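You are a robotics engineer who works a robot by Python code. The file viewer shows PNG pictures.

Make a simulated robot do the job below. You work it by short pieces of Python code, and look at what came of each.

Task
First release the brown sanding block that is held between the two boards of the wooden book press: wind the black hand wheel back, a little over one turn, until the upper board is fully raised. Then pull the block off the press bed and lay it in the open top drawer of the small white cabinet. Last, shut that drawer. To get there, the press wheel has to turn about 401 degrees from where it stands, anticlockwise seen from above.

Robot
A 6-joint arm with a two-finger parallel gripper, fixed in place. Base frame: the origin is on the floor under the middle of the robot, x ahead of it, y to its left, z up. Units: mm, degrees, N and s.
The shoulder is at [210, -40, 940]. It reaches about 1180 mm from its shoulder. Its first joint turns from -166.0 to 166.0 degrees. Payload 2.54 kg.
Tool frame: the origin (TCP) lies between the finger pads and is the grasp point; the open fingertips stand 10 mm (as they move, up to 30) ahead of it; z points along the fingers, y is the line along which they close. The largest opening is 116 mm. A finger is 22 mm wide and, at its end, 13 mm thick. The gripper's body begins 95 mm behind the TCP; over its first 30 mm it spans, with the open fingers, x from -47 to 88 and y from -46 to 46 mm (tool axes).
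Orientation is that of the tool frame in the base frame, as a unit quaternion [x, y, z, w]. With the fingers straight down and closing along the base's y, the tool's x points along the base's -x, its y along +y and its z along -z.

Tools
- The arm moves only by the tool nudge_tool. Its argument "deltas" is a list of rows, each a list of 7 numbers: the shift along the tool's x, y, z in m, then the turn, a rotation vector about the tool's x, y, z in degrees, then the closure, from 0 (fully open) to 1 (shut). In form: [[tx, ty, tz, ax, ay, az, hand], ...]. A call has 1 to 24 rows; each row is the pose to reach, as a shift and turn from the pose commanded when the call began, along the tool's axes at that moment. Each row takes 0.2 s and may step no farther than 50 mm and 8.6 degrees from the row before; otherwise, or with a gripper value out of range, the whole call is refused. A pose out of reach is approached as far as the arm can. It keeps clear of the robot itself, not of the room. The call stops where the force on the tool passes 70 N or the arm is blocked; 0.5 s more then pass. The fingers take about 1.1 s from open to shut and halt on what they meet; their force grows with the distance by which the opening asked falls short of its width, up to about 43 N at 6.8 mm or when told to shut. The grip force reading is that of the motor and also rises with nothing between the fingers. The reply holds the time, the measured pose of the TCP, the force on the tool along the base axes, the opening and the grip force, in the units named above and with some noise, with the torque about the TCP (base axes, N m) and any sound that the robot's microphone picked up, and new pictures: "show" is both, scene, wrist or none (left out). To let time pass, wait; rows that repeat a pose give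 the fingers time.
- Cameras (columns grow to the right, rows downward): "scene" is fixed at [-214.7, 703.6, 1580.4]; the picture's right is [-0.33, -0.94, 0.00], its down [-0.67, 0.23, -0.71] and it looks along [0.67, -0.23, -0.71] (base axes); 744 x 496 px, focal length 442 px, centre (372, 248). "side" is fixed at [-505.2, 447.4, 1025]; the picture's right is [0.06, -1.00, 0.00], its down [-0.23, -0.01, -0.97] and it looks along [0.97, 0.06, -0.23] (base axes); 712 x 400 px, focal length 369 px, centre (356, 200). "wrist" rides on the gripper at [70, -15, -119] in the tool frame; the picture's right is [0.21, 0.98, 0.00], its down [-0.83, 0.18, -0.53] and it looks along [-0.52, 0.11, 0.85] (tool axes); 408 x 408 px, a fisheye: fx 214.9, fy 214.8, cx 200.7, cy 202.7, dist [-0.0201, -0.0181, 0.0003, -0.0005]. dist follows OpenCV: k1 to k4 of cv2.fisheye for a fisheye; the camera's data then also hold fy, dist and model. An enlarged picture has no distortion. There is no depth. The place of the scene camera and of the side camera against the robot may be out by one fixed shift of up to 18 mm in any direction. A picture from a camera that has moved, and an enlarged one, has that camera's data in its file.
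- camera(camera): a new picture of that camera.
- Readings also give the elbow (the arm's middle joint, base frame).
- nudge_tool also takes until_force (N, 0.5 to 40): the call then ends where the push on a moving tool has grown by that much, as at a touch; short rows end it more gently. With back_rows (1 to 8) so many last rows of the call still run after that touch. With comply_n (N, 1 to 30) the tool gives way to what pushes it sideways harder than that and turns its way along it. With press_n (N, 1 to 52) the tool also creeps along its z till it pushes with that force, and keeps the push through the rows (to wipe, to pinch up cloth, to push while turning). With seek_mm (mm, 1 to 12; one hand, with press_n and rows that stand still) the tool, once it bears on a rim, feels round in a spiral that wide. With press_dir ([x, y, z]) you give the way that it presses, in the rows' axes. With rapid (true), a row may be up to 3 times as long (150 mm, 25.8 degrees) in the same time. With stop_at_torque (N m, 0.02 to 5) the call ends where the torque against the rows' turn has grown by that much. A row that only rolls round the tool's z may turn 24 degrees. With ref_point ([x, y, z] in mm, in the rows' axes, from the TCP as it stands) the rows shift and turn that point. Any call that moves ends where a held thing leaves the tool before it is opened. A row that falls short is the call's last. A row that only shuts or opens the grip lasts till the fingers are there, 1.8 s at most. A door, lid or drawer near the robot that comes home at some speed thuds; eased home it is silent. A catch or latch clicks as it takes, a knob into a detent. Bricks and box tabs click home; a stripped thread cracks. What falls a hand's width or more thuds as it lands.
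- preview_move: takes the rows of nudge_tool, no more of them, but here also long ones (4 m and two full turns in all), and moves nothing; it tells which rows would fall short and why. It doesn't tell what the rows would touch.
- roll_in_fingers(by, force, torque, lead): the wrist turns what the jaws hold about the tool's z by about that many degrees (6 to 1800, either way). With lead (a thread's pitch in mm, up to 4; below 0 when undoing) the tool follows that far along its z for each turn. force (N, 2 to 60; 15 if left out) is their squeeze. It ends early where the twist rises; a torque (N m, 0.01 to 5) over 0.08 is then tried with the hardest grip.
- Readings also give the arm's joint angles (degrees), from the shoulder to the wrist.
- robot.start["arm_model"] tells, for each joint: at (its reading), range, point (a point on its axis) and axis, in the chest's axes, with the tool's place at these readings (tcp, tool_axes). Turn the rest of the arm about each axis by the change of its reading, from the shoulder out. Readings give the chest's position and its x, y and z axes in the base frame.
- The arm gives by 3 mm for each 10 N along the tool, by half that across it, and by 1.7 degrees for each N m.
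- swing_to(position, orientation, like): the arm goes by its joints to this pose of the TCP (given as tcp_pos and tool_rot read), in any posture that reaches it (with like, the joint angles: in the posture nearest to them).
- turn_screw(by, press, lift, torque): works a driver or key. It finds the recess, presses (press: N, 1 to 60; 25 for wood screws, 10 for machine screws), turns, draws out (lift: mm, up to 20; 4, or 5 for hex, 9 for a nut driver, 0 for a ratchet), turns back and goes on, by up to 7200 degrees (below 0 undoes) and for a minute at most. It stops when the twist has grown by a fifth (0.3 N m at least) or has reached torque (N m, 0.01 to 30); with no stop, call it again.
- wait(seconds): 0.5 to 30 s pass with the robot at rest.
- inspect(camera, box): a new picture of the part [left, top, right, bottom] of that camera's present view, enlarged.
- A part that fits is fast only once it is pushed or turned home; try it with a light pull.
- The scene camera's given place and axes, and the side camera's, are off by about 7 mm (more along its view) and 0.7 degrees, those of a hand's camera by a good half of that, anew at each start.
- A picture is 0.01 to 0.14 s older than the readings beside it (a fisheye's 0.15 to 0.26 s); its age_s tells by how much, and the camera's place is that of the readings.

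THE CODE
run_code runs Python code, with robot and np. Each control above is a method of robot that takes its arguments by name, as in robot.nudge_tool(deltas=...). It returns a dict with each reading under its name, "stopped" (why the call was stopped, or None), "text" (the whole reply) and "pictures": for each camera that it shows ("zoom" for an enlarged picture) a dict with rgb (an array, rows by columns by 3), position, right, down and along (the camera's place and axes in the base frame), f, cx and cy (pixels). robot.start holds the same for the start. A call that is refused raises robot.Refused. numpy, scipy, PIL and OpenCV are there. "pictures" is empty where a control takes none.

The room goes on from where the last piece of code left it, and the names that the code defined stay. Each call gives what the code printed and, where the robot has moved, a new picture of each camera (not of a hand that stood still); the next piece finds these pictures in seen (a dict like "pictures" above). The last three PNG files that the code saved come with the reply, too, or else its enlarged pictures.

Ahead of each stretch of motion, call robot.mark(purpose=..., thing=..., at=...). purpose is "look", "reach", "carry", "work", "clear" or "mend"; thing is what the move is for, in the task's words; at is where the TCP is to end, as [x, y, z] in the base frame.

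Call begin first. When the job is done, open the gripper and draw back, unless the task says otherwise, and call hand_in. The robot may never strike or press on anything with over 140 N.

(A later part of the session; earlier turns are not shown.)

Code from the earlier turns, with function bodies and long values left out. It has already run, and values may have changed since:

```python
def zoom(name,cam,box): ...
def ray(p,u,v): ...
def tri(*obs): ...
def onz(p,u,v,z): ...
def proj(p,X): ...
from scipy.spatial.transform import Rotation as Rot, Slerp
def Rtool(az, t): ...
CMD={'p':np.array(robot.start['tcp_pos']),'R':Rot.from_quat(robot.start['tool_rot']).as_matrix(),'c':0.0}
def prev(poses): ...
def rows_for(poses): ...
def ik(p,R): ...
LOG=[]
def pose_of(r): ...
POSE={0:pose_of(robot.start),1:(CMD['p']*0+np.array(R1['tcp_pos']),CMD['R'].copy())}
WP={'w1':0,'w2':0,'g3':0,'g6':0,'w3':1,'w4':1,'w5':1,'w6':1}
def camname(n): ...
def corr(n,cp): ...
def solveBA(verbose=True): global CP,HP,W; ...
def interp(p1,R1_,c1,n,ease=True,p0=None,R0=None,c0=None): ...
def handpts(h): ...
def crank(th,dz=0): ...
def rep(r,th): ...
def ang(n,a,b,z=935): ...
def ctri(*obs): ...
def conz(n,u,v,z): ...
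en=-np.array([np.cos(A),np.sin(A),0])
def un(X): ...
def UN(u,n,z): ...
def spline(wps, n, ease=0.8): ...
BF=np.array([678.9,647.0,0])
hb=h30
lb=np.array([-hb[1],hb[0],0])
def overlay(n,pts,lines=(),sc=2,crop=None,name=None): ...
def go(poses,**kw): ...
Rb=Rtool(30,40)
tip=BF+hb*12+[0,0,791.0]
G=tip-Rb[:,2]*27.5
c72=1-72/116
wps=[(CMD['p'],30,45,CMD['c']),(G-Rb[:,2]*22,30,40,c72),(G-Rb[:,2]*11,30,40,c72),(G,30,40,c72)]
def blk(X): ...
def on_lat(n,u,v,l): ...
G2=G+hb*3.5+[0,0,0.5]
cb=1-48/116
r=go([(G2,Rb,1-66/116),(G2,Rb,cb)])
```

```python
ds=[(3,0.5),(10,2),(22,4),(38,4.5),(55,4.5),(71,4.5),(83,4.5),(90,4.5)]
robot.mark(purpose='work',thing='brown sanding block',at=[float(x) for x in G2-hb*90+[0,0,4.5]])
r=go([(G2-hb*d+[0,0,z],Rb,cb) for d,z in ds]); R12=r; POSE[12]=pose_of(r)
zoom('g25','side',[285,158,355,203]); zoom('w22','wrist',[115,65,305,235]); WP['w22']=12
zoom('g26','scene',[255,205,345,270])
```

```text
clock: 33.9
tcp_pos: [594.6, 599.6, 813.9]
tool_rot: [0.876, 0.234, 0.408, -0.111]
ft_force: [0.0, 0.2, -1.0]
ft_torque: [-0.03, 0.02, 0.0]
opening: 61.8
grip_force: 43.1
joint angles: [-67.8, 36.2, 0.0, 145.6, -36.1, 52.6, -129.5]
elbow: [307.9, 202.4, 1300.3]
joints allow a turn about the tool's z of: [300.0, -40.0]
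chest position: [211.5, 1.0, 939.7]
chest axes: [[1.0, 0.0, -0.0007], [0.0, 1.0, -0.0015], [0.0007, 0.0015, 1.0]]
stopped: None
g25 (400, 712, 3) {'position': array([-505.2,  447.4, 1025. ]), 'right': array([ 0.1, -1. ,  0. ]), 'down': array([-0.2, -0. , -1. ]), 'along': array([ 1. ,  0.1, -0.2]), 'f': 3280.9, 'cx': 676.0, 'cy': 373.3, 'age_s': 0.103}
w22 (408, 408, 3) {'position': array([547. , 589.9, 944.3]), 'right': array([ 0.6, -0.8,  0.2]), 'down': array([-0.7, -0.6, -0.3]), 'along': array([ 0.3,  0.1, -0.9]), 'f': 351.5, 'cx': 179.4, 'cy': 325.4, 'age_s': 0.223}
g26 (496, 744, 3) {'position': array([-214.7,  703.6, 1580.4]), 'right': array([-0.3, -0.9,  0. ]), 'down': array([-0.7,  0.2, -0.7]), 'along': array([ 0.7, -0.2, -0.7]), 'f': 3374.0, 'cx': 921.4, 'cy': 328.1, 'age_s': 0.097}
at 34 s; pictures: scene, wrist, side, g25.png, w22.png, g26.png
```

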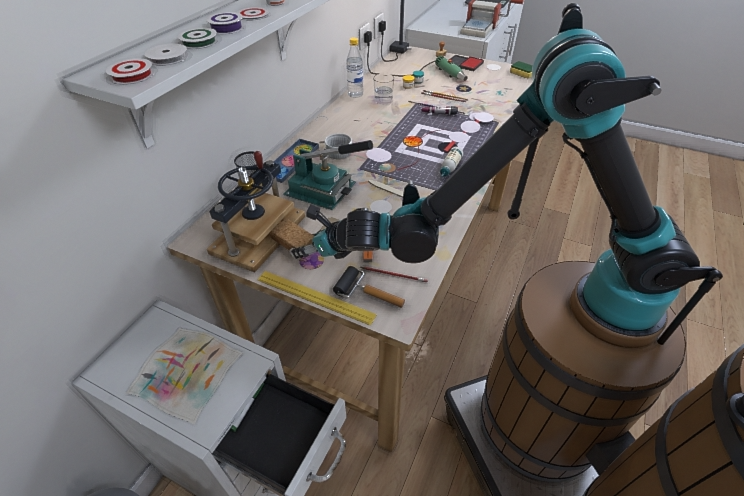

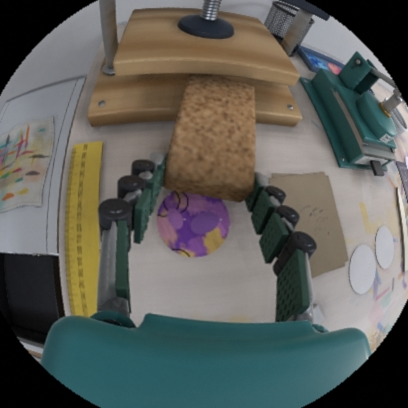

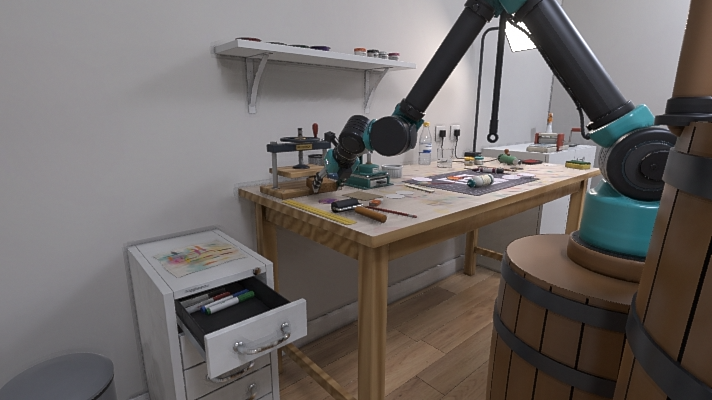

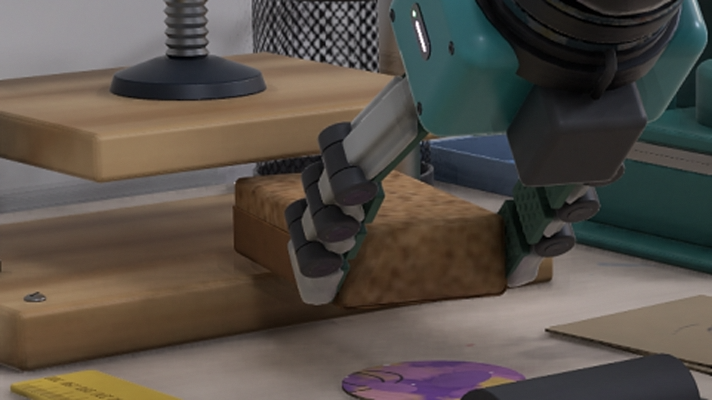

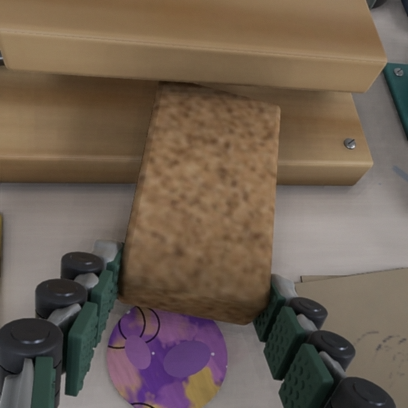

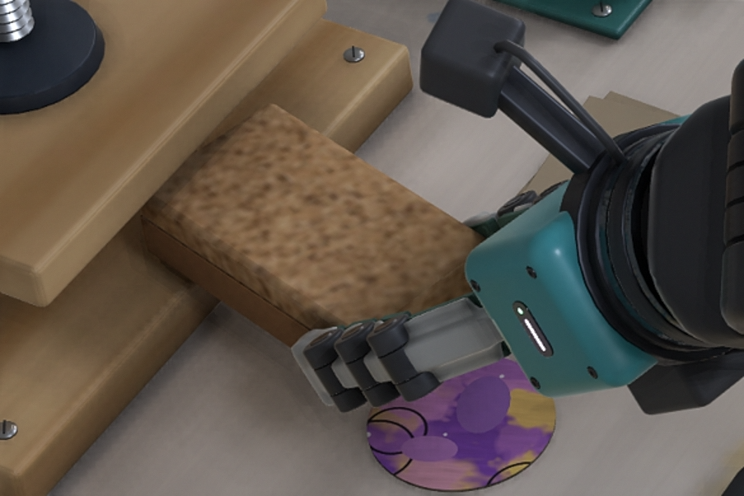

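```python
for k,o in {'farR_top':[('g26',273,103),('w22',280,107)],'farL_bot':[('g26',146,251),('g25',234,249)],'farL_top':[('g25',235,182),('w22',158,86)],'nearL_bot':[('g25',338,306),('w22',119,302)],'nearR_bot':[('g25',505,292),('w22',249,324)]}.items():
    X,e=ctri(*o); print(k,blk(X),un(X),e)
zoom('s8','scene',[210,365,360,496]); zoom('d8','side',[165,268,315,388])
```

```text
farR_top [ 14.8 -27.  816.2] [ 37.8  75.7 816.2] [0.5, 0.5]
farL_bot [ 17.5  33.1 786.8] [-19.5  57.4 786.8] [0.4, 0.4]
farL_top [ 13.7  32.6 812.5] [-20.   61.2 812.5] [0.4, 0.4]
nearL_bot [-88.5  31.1 786.4] [-45.3 160.3 786.4] [0.4, 0.4]
nearR_bot [-86.7 -31.4 785.3] [ 15.5 174.8 785.3] [0.0, 0.0]
s8 (496, 744, 3) {'position': array([-214.7,  703.6, 1580.4]), 'right': array([-0.3, -0.9,  0. ]), 'down': array([-0.7,  0.2, -0.7]), 'along': array([ 0.7, -0.2, -0.7]), 'f': 1674.1, 'cx': 701.4, 'cy': -443.0, 'age_s': 0.097}
d8 (400, 712, 3) {'position': array([-505.2,  447.4, 1025. ]), 'right': array([ 0.1, -1. ,  0. ]), 'down': array([-0.2, -0. , -1. ]), 'along': array([ 1. ,  0.1, -0.2]), 'f': 1230.3, 'cx': 742.7, 'cy': -226.7, 'age_s': 0.103}
at 34 s; pictures: s8.png, d8.png
```

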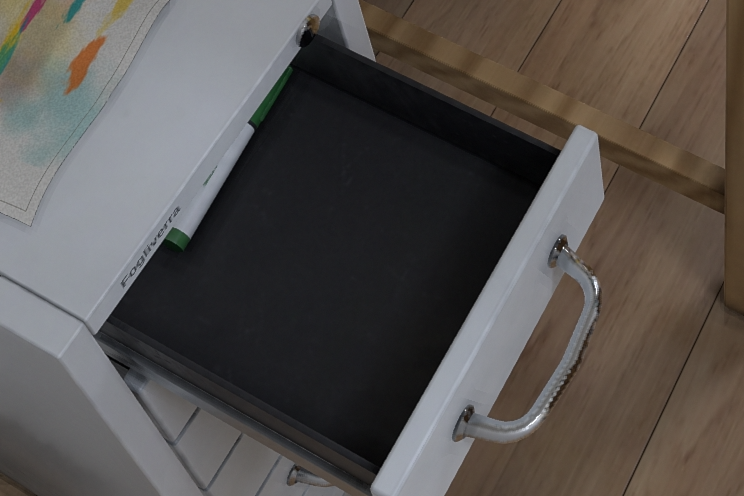

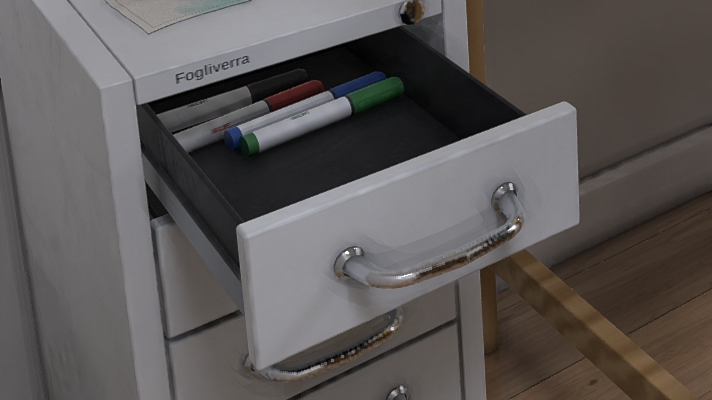

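```python
def line3(n1,a,b,n2,c,d):
    c1,r1=ray(corr(n1,CP),*a);_,r2=ray(corr(n1,CP),*b); N=np.cross(r1,r2)
    out=[]
    for uv in(c,d):
        c2,r=ray(corr(n2,CP),*uv); s=(c1-c2)@N/(r@N); out.append(un(c2+s*r))
    return out
print('floor R',line3('s8',(297,72),(535,190),'d8',(405,93),(461,139)))
print('wall top R',line3('s8',(318,35),(558,153),'d8',(402,28),(527,116)))
print('wall top L',line3('s8',(108,319),(378,470),'d8',(146,106),(243,222)))
for k,o in {'g_end':[('s8',176,241),('d8',246,146)],'g_cap':[('s8',255,124),('d8',352,104)],'pTR':[('s8',597,133),('d8',576,107)],'pTRin':[('s8',579,125),('d8',565,101)],'pTLin':[('s8',371,487),('d8',237,227)],'lock':[('s8',310,30),('d8',412,12)],'hdl_mid':[('s8',579,348),('d8',455,263)]}.items():
    X,e=ctri(*o); print(k,X,un(X),e)
print('green far end',un(conz('d8',401,85,521)),un(conz('s8',291,70,521)))
```

```text
floor R [array([-271.5,  162.8,  521.5]), array([-272.1,  259.6,  521.3])]
wall top R [array([-260.1,  140.5,  569.3]), array([-265.7,  350.2,  577.2])]
wall top L [array([-469.2,  156.3,  577.7]), array([-468.8,  350.3,  579.3])]
g_end [330.  879.  523.7] [-403.2  164.1  523.7] [1.2, 1.2]
g_cap [390.5 818.8 528.7] [-317.8  164.3  528.7] [0.5, 0.5]
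pTR [277.4 610.2 596.4] [-251.2  392.   596.4] [0.4, 0.4]
pTRin [286.1 619.6 596.1] [-251.6  379.2  596.1] [0.1, 0.1]
pTLin [125.3 782.3 594.6] [-480.4  377.1  594.6] [0.2, 0.2]
lock [399.1 767.1 607.6] [-275.3  194.9  607.6] [0.5, 0.5]
hdl_mid [171.7 660.5 546.9] [-361.5  430.8  546.9] [6.9, 6.9]
green far end [-267.3  146.8  521. ] [-271.9  159.3  521. ]
at 34 s; pictures: none, as the robot has not moved
```

```python
AZ=45.2
def tcp_from_pivot(u,n,z,t,az=AZ): return UN(u,n,z)-Rtool(az,t)[:,2]*22
cur=CMD['p'].copy()
over=tcp_from_pivot(-368,312,665,60)
wps=[(cur,30,40,cb),(cur-hb*22+[0,0,3],30,40,cb),(UN(-45,222,848),31,41,cb),(UN(-150,270,885),36,46,cb),(UN(-290,310,845),42,54,cb),(UN(-358,323,760),AZ,59,cb),(over,AZ,60,cb)]
poses=spline(wps,20,0.7)
def blockcorners(p,R):
    R0=Rtool(30,40); out=[]
    for a in(9.2,113):
        for l in(-31,31):
            for z in(-28,2): out.append(p+R@R0.T@(hb*a+lb*l+np.array([0,0,z])))
    return np.array([un(x) for x in out])
for p,R,c in poses:
    bc=blockcorners(p,R); print(un(p),'blk u',bc[:,0].min().round(),bc[:,0].max().round(),'nmin',bc[:,1].min().round(),'zmin',bc[:,2].min().round())
r=robot.preview_move(deltas=rows_for(poses+[(tcp_from_pivot(-368,302,528,60),Rtool(AZ,60),cb)])); print(r['text'])
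if 'every row' in r['text']:
    robot.mark(purpose='carry',thing='brown sanding block',at=[float(x) for x in tcp_from_pivot(-368,302,531,60)])
    r=go(poses); R13=r; POSE[13]=pose_of(r)
    zoom('w23','wrist',[70,50,340,320]); WP['w23']=13
    zoom('g27','side',[150,200,330,380])
    zoom('g28','scene',[190,310,400,496])
```

```text
[-19.7 185.8 814.3] blk u -47.0 40.0 nmin 69.0 zmin 786.0
[-24.3 199.5 818.2] blk u -52.0 35.0 nmin 82.0 zmin 790.0
[-32.6 212.  830.6] blk u -60.0 26.0 nmin 95.0 zmin 802.0
[-46.1 222.7 849.3] blk u -74.0 12.0 nmin 106.0 zmin 819.0
[-65.4 234.1 865.8] blk u -94.0 -9.0 nmin 117.0 zmin 834.0
[-90.5 246.3 877.3] blk u -119.0 -37.0 nmin 129.0 zmin 843.0
[-120.4  258.9  883.5] blk u -150.0 -69.0 nmin 142.0 zmin 847.0
[-153.4  271.2  885. ] blk u -183.0 -105.0 nmin 155.0 zmin 845.0
[-187.5  282.5  882.6] blk u -218.0 -142.0 nmin 167.0 zmin 839.0
[-221.4  292.7  876.1] blk u -252.0 -179.0 nmin 178.0 zmin 829.0
[-254.   301.4  864.9] blk u -285.0 -214.0 nmin 188.0 zmin 814.0
[-284.4  308.7  848.7] blk u -315.0 -247.0 nmin 197.0 zmin 795.0
[-311.5  314.6  828. ] blk u -342.0 -276.0 nmin 204.0 zmin 771.0
[-333.7  319.   804.1] blk u -365.0 -301.0 nmin 210.0 zmin 744.0
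[-350.   321.8  778.7] blk u -381.0 -319.0 nmin 214.0 zmin 716.0
[-360.   323.2  753.7] blk u -391.0 -329.0 nmin 216.0 zmin 690.0
[-364.7  323.6  730.6] blk u -396.0 -334.0 nmin 216.0 zmin 666.0
[-366.7  323.5  710.6] blk u -398.0 -336.0 nmin 217.0 zmin 646.0
[-367.6  323.2  694.8] blk u -399.0 -337.0 nmin 216.0 zmin 630.0
[-368.   323.   684.1] blk u -399.0 -337.0 nmin 216.0 zmin 619.0
every row is in reach
clock: 38.5
tcp_pos: [240.6, 739.8, 685.1]
tool_rot: [0.891, 0.372, 0.239, -0.099]
ft_force: [-0.6, 0.4, -1.3]
ft_torque: [-0.02, 0.02, 0.03]
opening: 61.8
grip_force: 43.1
joint angles: [-94.6, 52.5, 0.0, 142.3, -23.8, 71.0, -126.6]
elbow: [182.1, 312.1, 1210.7]
joints allow a turn about the tool's z of: [300.0, -40.0]
chest position: [210.5, 0.9, 939.9]
chest axes: [[1.0, 0.0, -0.0004], [0.0, 1.0, -0.002], [0.0004, 0.002, 1.0]]
stopped: None
w23 (408, 408, 3) {'position': array([230.9, 753.9, 822.9]), 'right': array([ 0.8, -0.6,  0.1]), 'down': array([-0.6, -0.8,  0. ]), 'along': array([ 0.1, -0.1, -1. ]), 'f': 204.2, 'cx': 193.3, 'cy': 243.5, 'age_s': 0.233}
g27 (400, 712, 3) {'position': array([-505.2,  447.4, 1025. ]), 'right': array([ 0.1, -1. ,  0. ]), 'down': array([-0.2, -0. , -1. ]), 'along': array([ 1. ,  0.1, -0.2]), 'f': 820.2, 'cx': 613.8, 'cy': 0.0, 'age_s': 0.113}
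g28 (496, 744, 3) {'position': array([-214.7,  703.6, 1580.4]), 'right': array([-0.3, -0.9,  0. ]), 'down': array([-0.7,  0.2, -0.7]), 'along': array([ 0.7, -0.2, -0.7]), 'f': 1179.1, 'cx': 577.3, 'cy': -165.3, 'age_s': 0.106}
at 39 s; pictures: scene, wrist, side, w23.png, g27.png, g28.png
```

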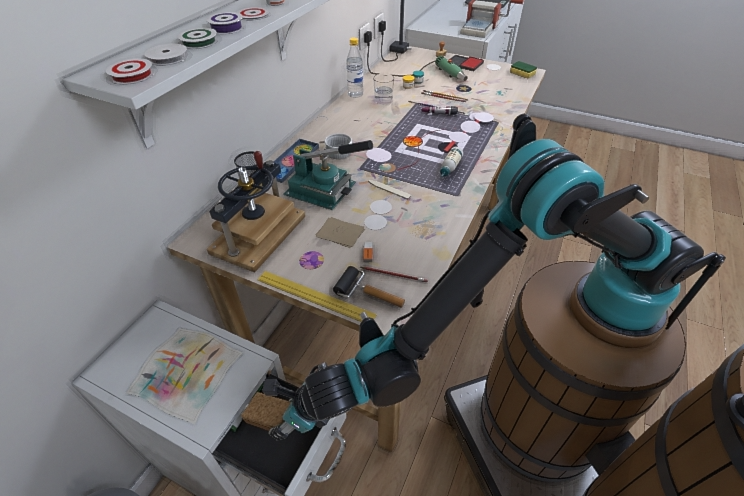

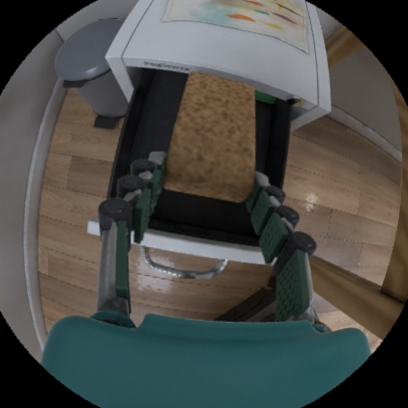

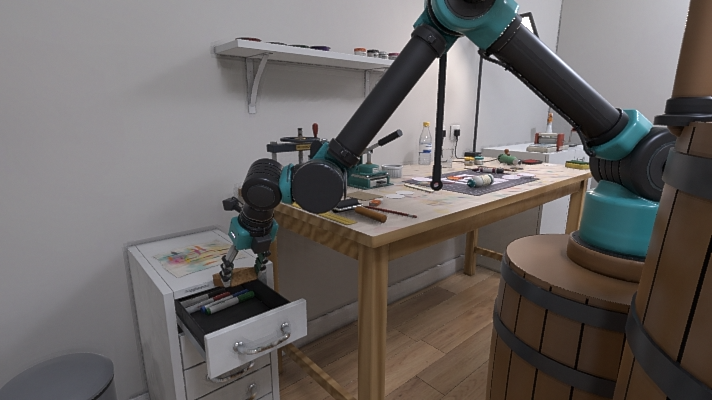

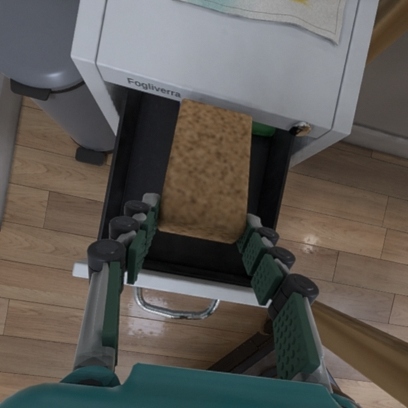

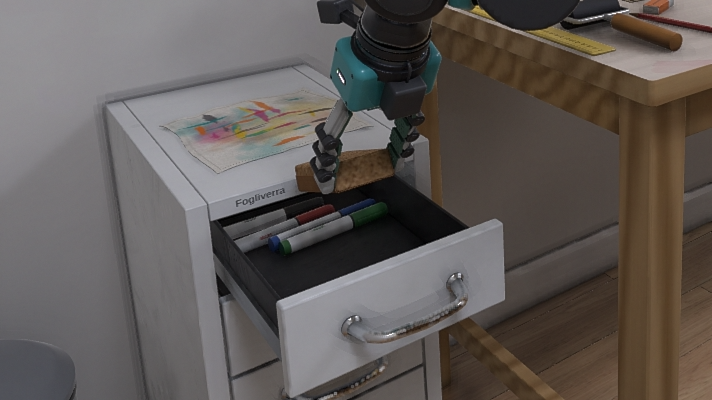

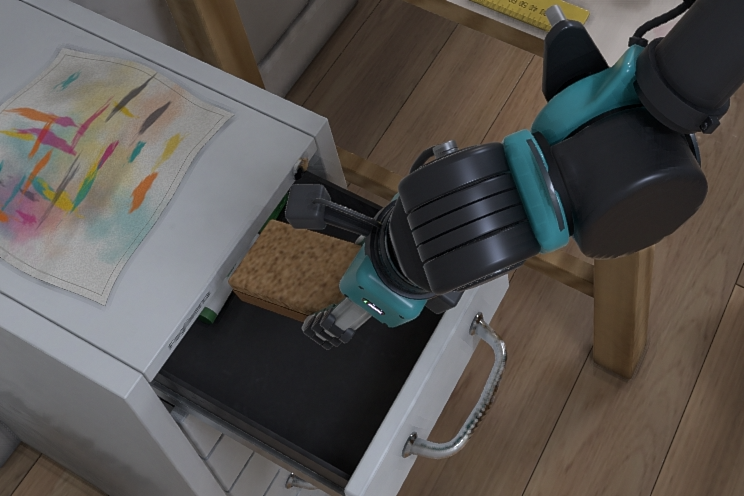

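```python
zoom('g29','side',[205,235,285,300]); zoom('g30','scene',[228,375,328,450])
p,R=POSE[13]
pts=[p+R@[x,s*(31+13+0.6*j),0.5-24*j] for s in(-1,1) for x in(-12,12) for j in range(3)]
bc=[UN(*x) for x in blockcorners(p,R)]
lines=[(bc[i],bc[j]) for i in range(8) for j in range(i) if bin(i^j).count('1')==1]
lines+=[(UN(-484,197,619),UN(-248,194.5,619)),(UN(-481,377.5,595),UN(-251.6,379,596)),(UN(-481,391,595),UN(-251.2,392,596))]
overlay('g29',pts,lines,1);overlay('g30',pts,lines,1);overlay('w23',pts,lines,2)
```

```text
g29 (400, 712, 3) {'position': array([-505.2,  447.4, 1025. ]), 'right': array([ 0.1, -1. ,  0. ]), 'down': array([-0.2, -0. , -1. ]), 'along': array([ 1. ,  0.1, -0.2]), 'f': 2271.4, 'cx': 1039.1, 'cy': -215.4, 'age_s': 0.113}
g30 (496, 744, 3) {'position': array([-214.7,  703.6, 1580.4]), 'right': array([-0.3, -0.9,  0. ]), 'down': array([-0.7,  0.2, -0.7]), 'along': array([ 0.7, -0.2, -0.7]), 'f': 2924.2, 'cx': 993.7, 'cy': -839.9, 'age_s': 0.106}
at 39 s; pictures: g29_o.png, g30_o.png, w23_o.png
```

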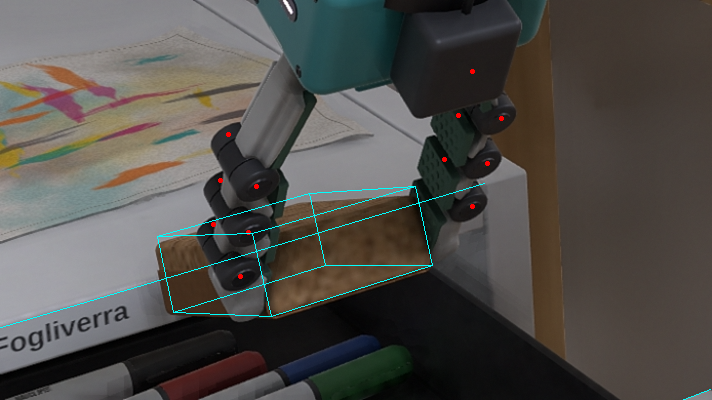

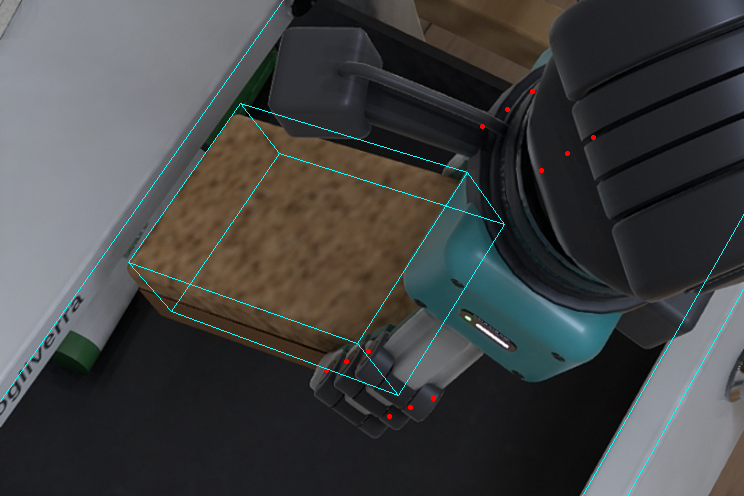

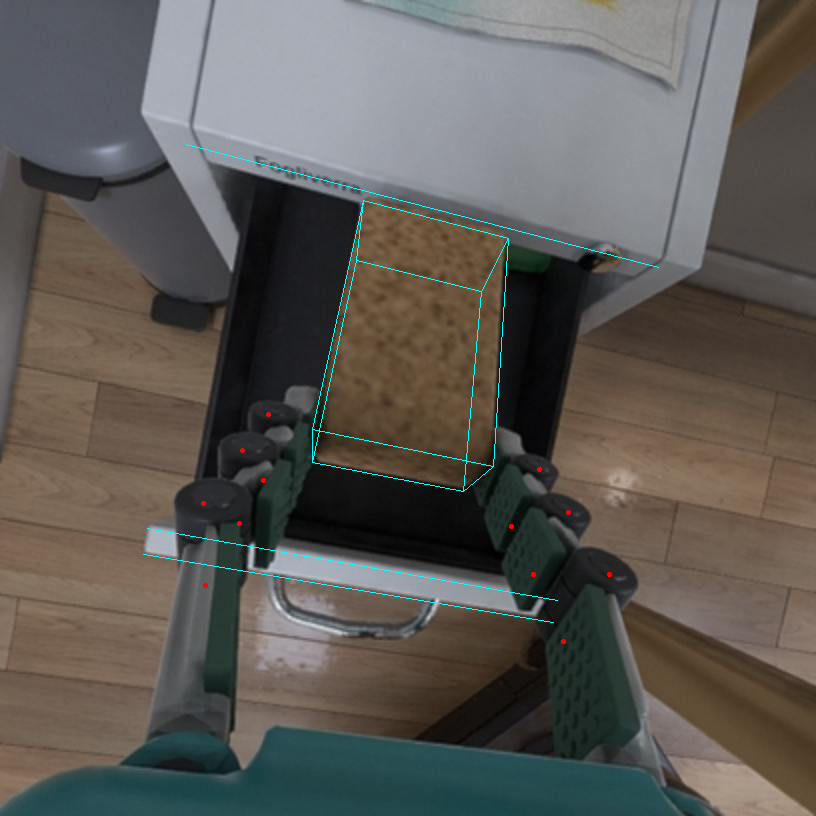

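```python
Rd=Rtool(AZ,60)
wps=[(CMD['p'],AZ,60,cb),(tcp_from_pivot(-368,302,618,60),AZ,60,cb),(tcp_from_pivot(-368,289,576,60),AZ,60,cb)]
robot.mark(purpose='carry',thing='brown sanding block',at=[float(x) for x in tcp_from_pivot(-368,298,531,60)])
r=go(spline(wps,7,0.7))
if r['stopped'] is None:
    path=[(288,571),(288,566),(289,561),(291,556),(293,551),(295,546),(296.5,541),(297.5,536),(298,531),(298,527),(298,523)]
    r=go([(tcp_from_pivot(-368,n,z,60),Rd,cb) for n,z in path],until_force=11)
R14=r; POSE[14]=pose_of(r); print(un(POSE[14][0]+POSE[14][1][:,2]*22))
zoom('w24','wrist',[90,50,320,280]); WP['w24']=14
zoom('g31','side',[170,245,310,365])
zoom('g32','scene',[205,365,355,496])
```

```text
clock: 40.4
tcp_pos: [256.4, 755.9, 596.2]
tool_rot: [0.891, 0.372, 0.239, -0.099]
ft_force: [-0.5, 0.0, -0.5]
ft_torque: [0.01, 0.0, -0.03]
opening: 61.8
grip_force: 42.6
joint angles: [-93.2, 62.9, 0.0, 147.2, -23.3, 70.4, -128.0]
elbow: [187.3, 355.0, 1143.1]
joints allow a turn about the tool's z of: [300.0, -40.0]
chest position: [210.5, 1.0, 939.9]
chest axes: [[1.0, 0.0, -0.0004], [0.0, 1.0, -0.0021], [0.0004, 0.0021, 1.0]]
stopped: None
clock: 43.4
tcp_pos: [251.3, 749.5, 549.0]
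tool_rot: [0.889, 0.371, 0.249, -0.104]
ft_force: [-1.1, 1.7, 1.7]
ft_torque: [0.25, -0.11, 0.04]
opening: 61.5
grip_force: 43.3
joint angles: [-94.0, 68.0, 0.0, 151.7, -24.6, 69.9, -126.9]
elbow: [178.4, 373.3, 1107.5]
joints allow a turn about the tool's z of: [300.0, -40.0]
chest position: [210.5, 0.9, 939.9]
chest axes: [[1.0, 0.0, -0.0004], [0.0, 1.0, -0.002], [0.0004, 0.002, 1.0]]
stopped in row 11: the force on the tool changed by as much as was asked; the commanded pose now lies on the row's line, as far along as the tool got
stopped: stopped in row 11: the force on the tool changed by as much as was asked; the commanded pose now lies on the row's line, as far along as the tool got
[-367.8  300.1  530.2]
w24 (408, 408, 3) {'position': array([238.5, 760.6, 686. ]), 'right': array([ 0.8, -0.6,  0.1]), 'down': array([-0.6, -0.8,  0. ]), 'along': array([ 0.1, -0.1, -1. ]), 'f': 259.6, 'cx': 193.2, 'cy': 285.3, 'age_s': 0.233}
g31 (400, 712, 3) {'position': array([-505.2,  447.4, 1025. ]), 'right': array([ 0.1, -1. ,  0. ]), 'down': array([-0.2, -0. , -1. ]), 'along': array([ 1. ,  0.1, -0.2]), 'f': 1230.3, 'cx': 742.7, 'cy': -150.0, 'age_s': 0.08}
g32 (496, 744, 3) {'position': array([-214.7,  703.6, 1580.4]), 'right': array([-0.3, -0.9,  0. ]), 'down': array([-0.7,  0.2, -0.7]), 'along': array([ 0.7, -0.2, -0.7]), 'f': 1674.1, 'cx': 720.3, 'cy': -443.0, 'age_s': 0.073}
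at 43 s; pictures: scene, wrist, side, w24.png, g31.png, g32.png
```

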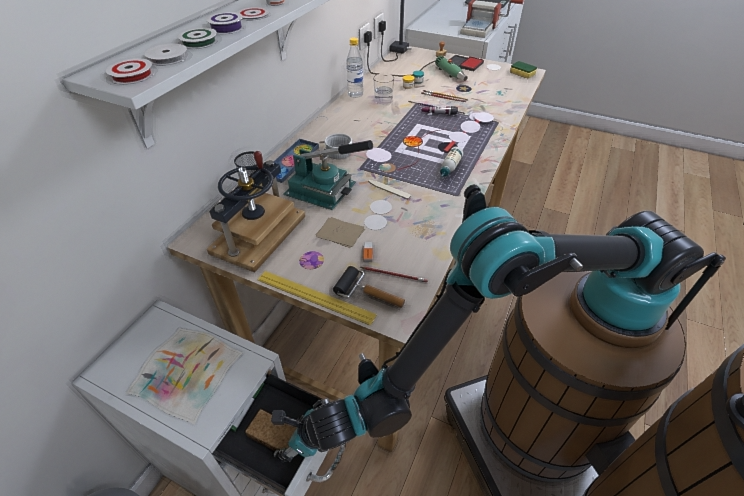

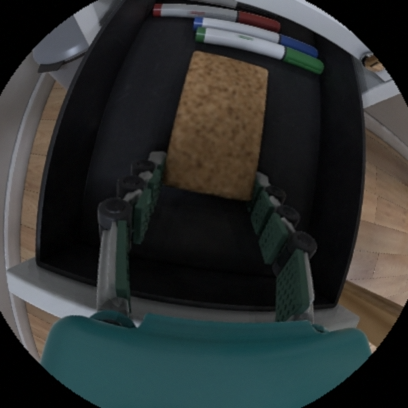

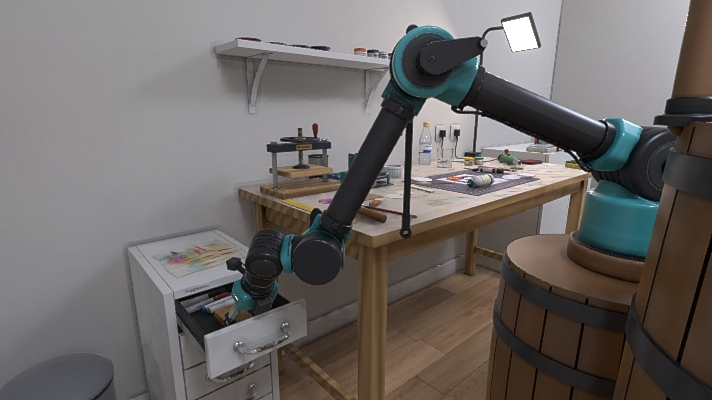

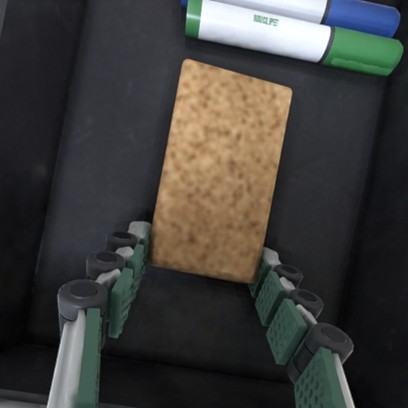

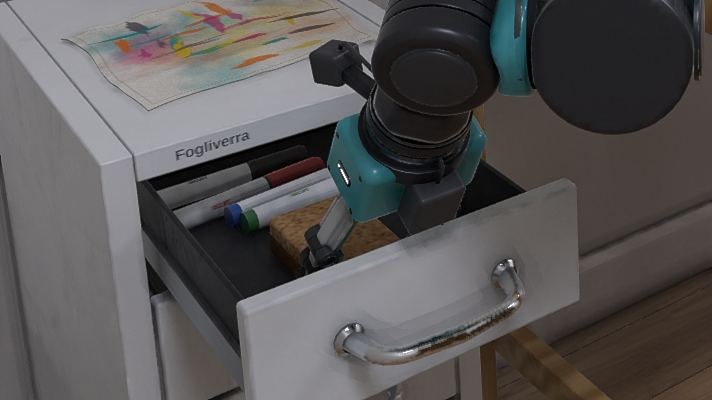

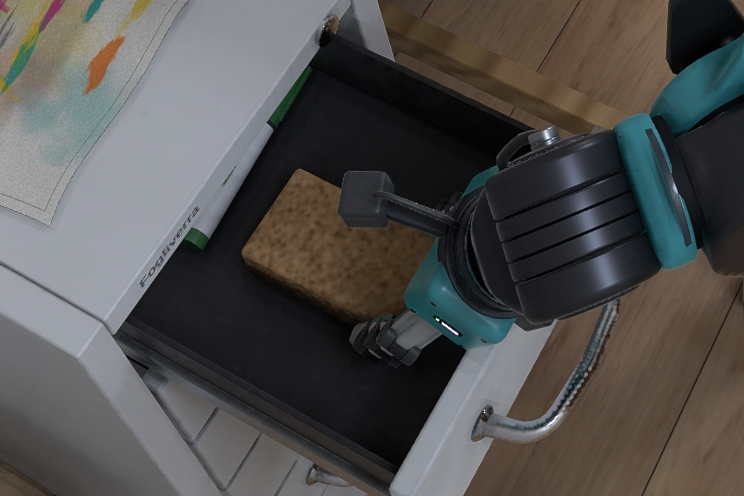

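```python
CMD['R']=Rd.copy(); CMD['p']=tcp_from_pivot(-368,298,529.5,60)
def tcp_from_tip(u,n,z,t): return UN(u,n,z)-Rtool(AZ,t)[:,2]*29
cur=CMD['p'].copy(); c78=1-78/116; cpush=0.8
wps=[(cur,AZ,60,c78),(cur-Rd[:,2]*30,AZ,60,c78),(cur-Rd[:,2]*65,AZ,60,c78),(tcp_from_tip(-368,352,617,59),AZ,59,0.5),(tcp_from_tip(-368,392,626,57),AZ,57,0.7),(tcp_from_tip(-368,416,603,55),AZ,55,cpush),(tcp_from_tip(-368,412,575,55),AZ,55,cpush)]
poses=spline(wps,13,0.7)
for p,R,c in poses: print(un(p+R[:,2]*29),round(116*(1-c)))
Rp=Rtool(AZ,55)
r=robot.preview_move(deltas=rows_for(poses+[(tcp_from_tip(-368,195,575,55),Rp,cpush)])); print(r['text'])
if 'every row' in r['text']:
    robot.mark(purpose='clear',thing='brown sanding block',at=[float(x) for x in cur-Rd[:,2]*65])
    r=go([(cur,Rd,c78)])
    robot.mark(purpose='reach',thing='top drawer',at=[float(x) for x in poses[-1][0]])
    r=go(poses); R15=r; POSE[15]=pose_of(r); print(CMD['p'])
    zoom('g33','side',[170,245,320,385])
    zoom('g34','scene',[205,365,375,496])
```

```text
[-368.   298.2  529.9] 78
[-368.   304.2  540.3] 78
[-368.   312.1  553.8] 78
[-368.   321.4  569.7] 78
[-368.   331.3  588. ] 77
[-368.   342.5  607. ] 66
[-368.   358.9  621.6] 54
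[-368.   380.2  627.6] 41
[-368.   400.5  622.3] 31
[-368.   413.6  609.1] 24
[-368.   416.7  594.5] 23
[-368.   414.4  582.6] 23
[-368.  412.  575.] 23
every row is in reach
clock: 44.9
tcp_pos: [252.4, 751.3, 547.6]
tool_rot: [0.891, 0.373, 0.239, -0.1]
ft_force: [-1.0, -0.5, -0.1]
mean force: [-0.01, -0.08, 0.92]
ft_torque: [0.0, -0.01, 0.02]
opening: 77.6
grip_force: 0.2
joint angles: [-93.7, 68.0, 0.0, 151.1, -23.5, 70.4, -127.5]
elbow: [182.6, 372.9, 1104.8]
joints allow a turn about the tool's z of: [300.0, -40.0]
chest position: [210.5, 1.0, 939.9]
chest axes: [[1.0, 0.0, -0.0004], [0.0, 1.0, -0.0022], [0.0004, 0.0022, 1.0]]
stopped: None
clock: 47.9
tcp_pos: [166.2, 667.2, 597.6]
tool_rot: [0.881, 0.365, 0.277, -0.117]
ft_force: [0.0, 0.4, 0.2]
ft_torque: [-0.01, 0.02, -0.03]
opening: 23.8
grip_force: 0.0
joint angles: [-103.2, 58.9, 0.0, 159.2, -30.6, 72.2, -116.9]
elbow: [123.4, 332.1, 1168.8]
joints allow a turn about the tool's z of: [290.0, -50.0]
chest position: [210.4, 0.8, 939.9]
chest axes: [[1.0, 0.0001, -0.0003], [-0.0001, 1.0, -0.0019], [0.0003, 0.0019, 1.0]]
stopped: None
[168.6 666.6 598.8]
g33 (400, 712, 3) {'position': array([-505.2,  447.4, 1025. ]), 'right': array([ 0.1, -1. ,  0. ]), 'down': array([-0.2, -0. , -1. ]), 'along': array([ 1. ,  0.1, -0.2]), 'f': 1054.6, 'cx': 673.1, 'cy': -128.6, 'age_s': 0.066}
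g34 (496, 744, 3) {'position': array([-214.7,  703.6, 1580.4]), 'right': array([-0.3, -0.9,  0. ]), 'down': array([-0.7,  0.2, -0.7]), 'along': array([ 0.7, -0.2, -0.7]), 'f': 1674.1, 'cx': 682.5, 'cy': -443.0, 'age_s': 0.06}
at 48 s; pictures: scene, wrist, side, g33.png, g34.png
```

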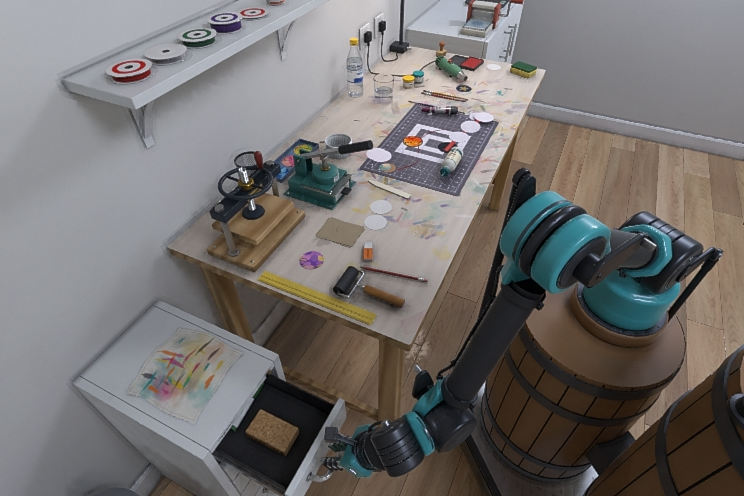

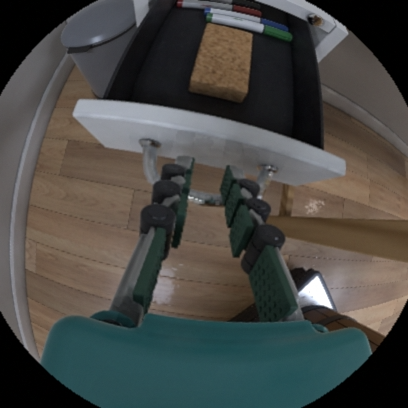

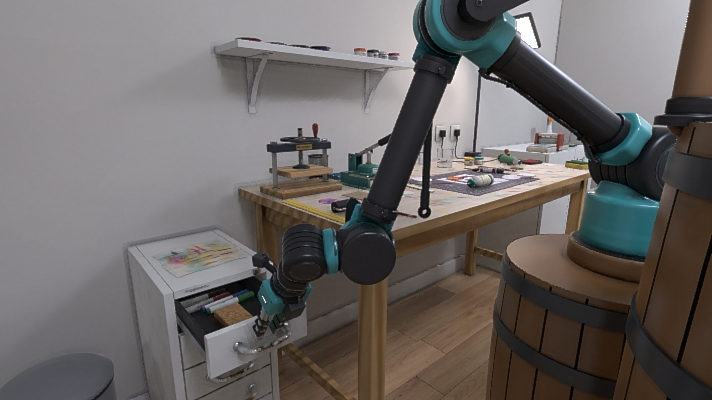

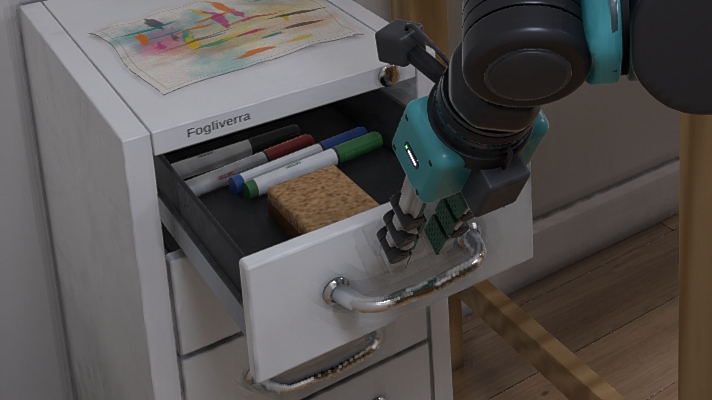

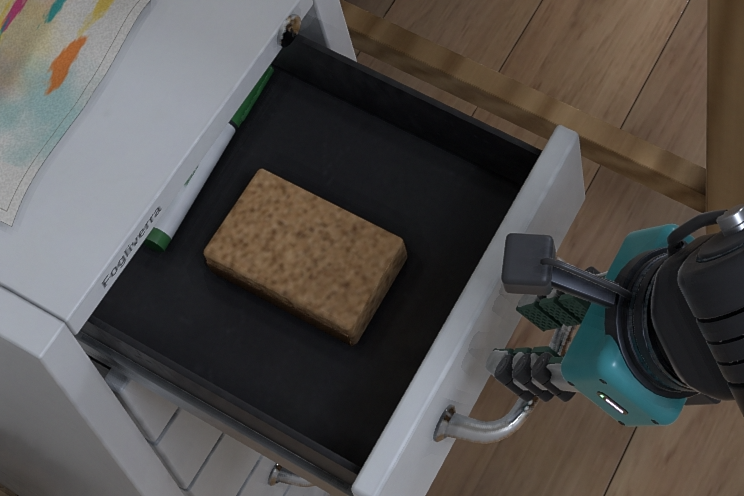

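```python
ns=[407,401,395,387,376,362,346,329,312,295,279,264,251,240,232,226]
robot.mark(purpose='work',thing='top drawer',at=[float(x) for x in tcp_from_tip(-368,199,576,55)])
r=go([(tcp_from_tip(-368,n,576,55),Rp,cpush) for n in ns])
if r['stopped'] is None:
    r=go([(tcp_from_tip(-368,n,576,55),Rp,cpush) for n in np.arange(222,181,-4.)],until_force=10)
R16=r; POSE[16]=pose_of(r); print(un(POSE[16][0]+POSE[16][1][:,2]*29))
zoom('g35','side',[150,240,300,380])
zoom('g36','scene',[185,345,325,480])
zoom('w25','wrist',[60,70,360,270]); WP['w25']=16
```

```text
clock: 51.5
tcp_pos: [296.8, 796.7, 598.9]
tool_rot: [0.882, 0.365, 0.275, -0.115]
ft_force: [-1.8, -2.4, 0.5]
ft_torque: [-0.06, 0.04, -0.03]
opening: 23.8
grip_force: 0.1
joint angles: [-90.9, 65.8, 0.0, 144.1, -26.4, 66.4, -128.5]
elbow: [205.4, 367.4, 1120.7]
joints allow a turn about the tool's z of: [300.0, -40.0]
chest position: [210.5, 1.0, 939.9]
chest axes: [[1.0, 0.0, -0.0004], [0.0, 1.0, -0.0021], [0.0004, 0.0021, 1.0]]
stopped: None
clock: 53.8
tcp_pos: [316.3, 816.0, 597.7]
tool_rot: [0.882, 0.366, 0.273, -0.114]
ft_force: [-0.2, 0.5, -0.2]
ft_torque: [0.01, -0.01, -0.01]
opening: 23.8
grip_force: 0.1
joint angles: [-89.3, 67.4, 0.0, 141.4, -25.7, 66.0, -130.1]
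elbow: [213.0, 370.6, 1111.1]
joints allow a turn about the tool's z of: [300.0, -40.0]
chest position: [210.5, 1.1, 939.9]
chest axes: [[1.0, -0.0001, -0.0005], [0.0001, 1.0, -0.0022], [0.0005, 0.0022, 1.0]]
heard: click
stopped in row 9: the force on the tool changed by as much as was asked; the commanded pose now lies on the row's line, as far along as the tool got
stopped: stopped in row 9: the force on the tool changed by as much as was asked; the commanded pose now lies on the row's line, as far along as the tool got
[-368.5  202.2  573.8]
g35 (400, 712, 3) {'position': array([-505.2,  447.4, 1025. ]), 'right': array([ 0.1, -1. ,  0. ]), 'down': array([-0.2, -0. , -1. ]), 'along': array([ 1. ,  0.1, -0.2]), 'f': 1054.6, 'cx': 730.3, 'cy': -114.3, 'age_s': 0.102}
g36 (496, 744, 3) {'position': array([-214.7,  703.6, 1580.4]), 'right': array([-0.3, -0.9,  0. ]), 'down': array([-0.7,  0.2, -0.7]), 'along': array([ 0.7, -0.2, -0.7]), 'f': 1624.5, 'cx': 801.9, 'cy': -356.4, 'age_s': 0.095}
w25 (408, 408, 3) {'position': array([299.9, 822.1, 735.5]), 'right': array([ 0.8, -0.6,  0.1]), 'down': array([-0.6, -0.8, -0. ]), 'along': array([ 0.1, -0. , -1. ]), 'f': 187.2, 'cx': 181.9, 'cy': 258.6, 'age_s': 0.222}
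at 54 s; pictures: scene, wrist, side, g35.png, g36.png, w25.png
```

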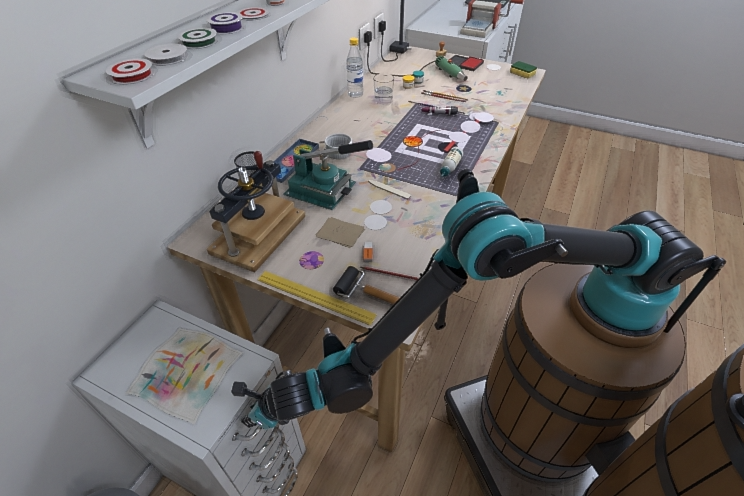

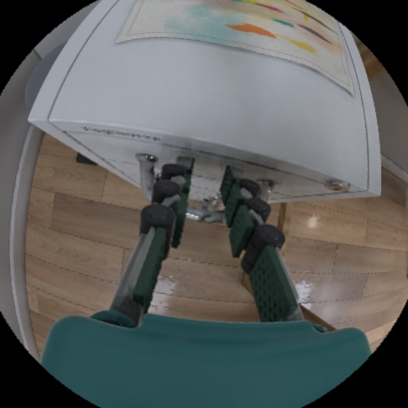

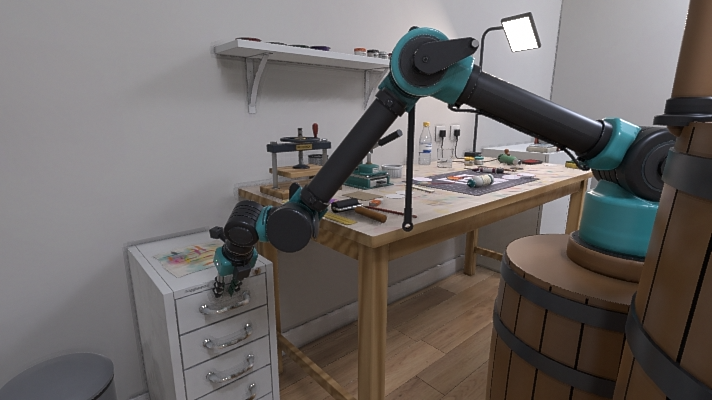

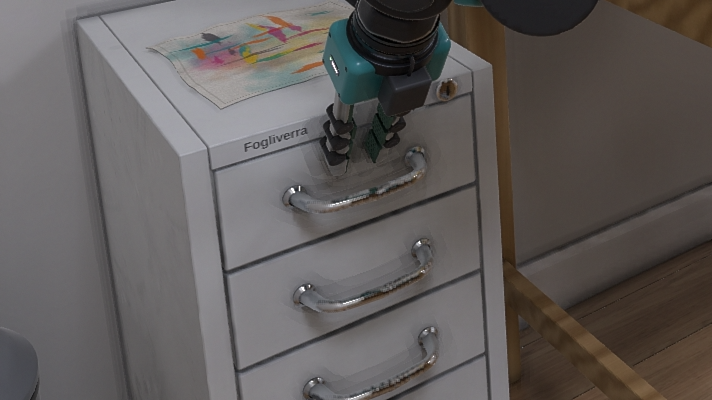

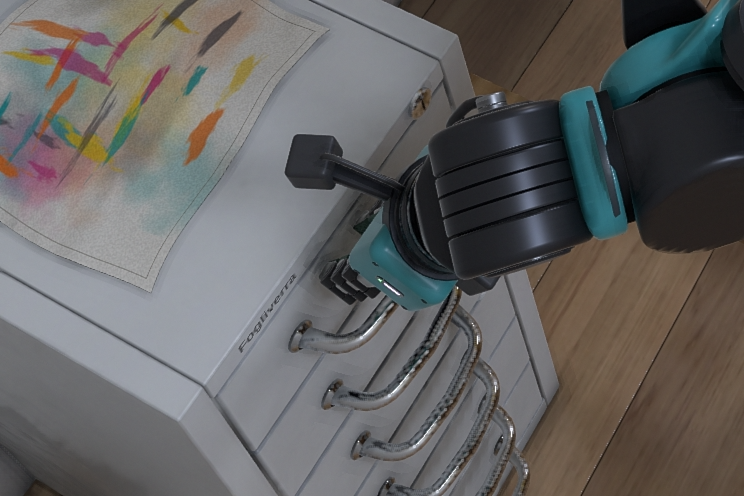

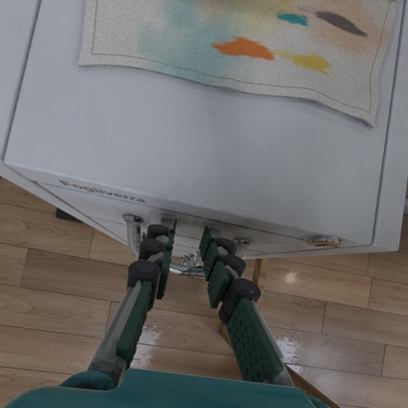

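```python
hs=[]
for k,o in {'h1':[('g35',293,197),('g36',299,336)],'h2':[('g35',304,295),('g36',332,394)],'h3':[('g35',314,388),('g36',360,446)]}.items():
    X,e=ctri(*o); print(k,un(X),e); hs.append(un(X)[1])
if abs(hs[0]-hs[1])<2.5:
    CMD['R']=Rp.copy(); cur=CMD['p'].copy()
    end=tcp_from_tip(-368,300,700,55)
    wps=[(cur,AZ,55,cpush),(cur+en*16+[0,0,14],AZ,55,cpush),(cur+en*48+[0,0,55],AZ,55,0.45),(end,AZ,55,0.0)]
    robot.mark(purpose='clear',thing='top drawer',at=[float(x) for x in end])
    r=go(spline(wps,9,0.7))
    zoom('f1','side',[150,240,300,380])
    zoom('f2','side',[255,110,355,205])
    zoom('f3','scene',[190,140,330,280])
```

```text
h1 [-421.7  192.7  551.1] [0.4, 0.4]
h2 [-421.3  193.5  455.1] [0.3, 0.3]
h3 [-421.6  194.1  359.6] [0.1, 0.1]
clock: 55.9
tcp_pos: [248.7, 746.9, 725.2]
tool_rot: [0.881, 0.365, 0.277, -0.114]
ft_force: [-0.2, -0.1, -0.1]
ft_torque: [-0.01, -0.01, -0.02]
opening: 115.6
grip_force: 0.1
joint angles: [-95.1, 49.1, 0.0, 140.3, -28.2, 68.3, -124.6]
elbow: [179.6, 294.2, 1228.4]
joints allow a turn about the tool's z of: [290.0, -40.0]
chest position: [210.5, 0.7, 939.9]
chest axes: [[1.0, 0.0, -0.0004], [0.0, 1.0, -0.0018], [0.0004, 0.0018, 1.0]]
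stopped: None
f1 (400, 712, 3) {'position': array([-505.2,  447.4, 1025. ]), 'right': array([ 0.1, -1. ,  0. ]), 'down': array([-0.2, -0. , -1. ]), 'along': array([ 1. ,  0.1, -0.2]), 'f': 1054.6, 'cx': 730.3, 'cy': -114.3, 'age_s': 0.083}
f2 (400, 712, 3) {'position': array([-505.2,  447.4, 1025. ]), 'right': array([ 0.1, -1. ,  0. ]), 'down': array([-0.2, -0. , -1. ]), 'along': array([ 1. ,  0.1, -0.2]), 'f': 1554.1, 'cx': 570.7, 'cy': 378.9, 'age_s': 0.083}
f3 (496, 744, 3) {'position': array([-214.7,  703.6, 1580.4]), 'right': array([-0.3, -0.9,  0. ]), 'down': array([-0.7,  0.2, -0.7]), 'along': array([ 0.7, -0.2, -0.7]), 'f': 1566.5, 'cx': 768.8, 'cy': 382.6, 'age_s': 0.076}
at 56 s; pictures: scene, wrist, side, f1.png, f2.png, f3.png
```

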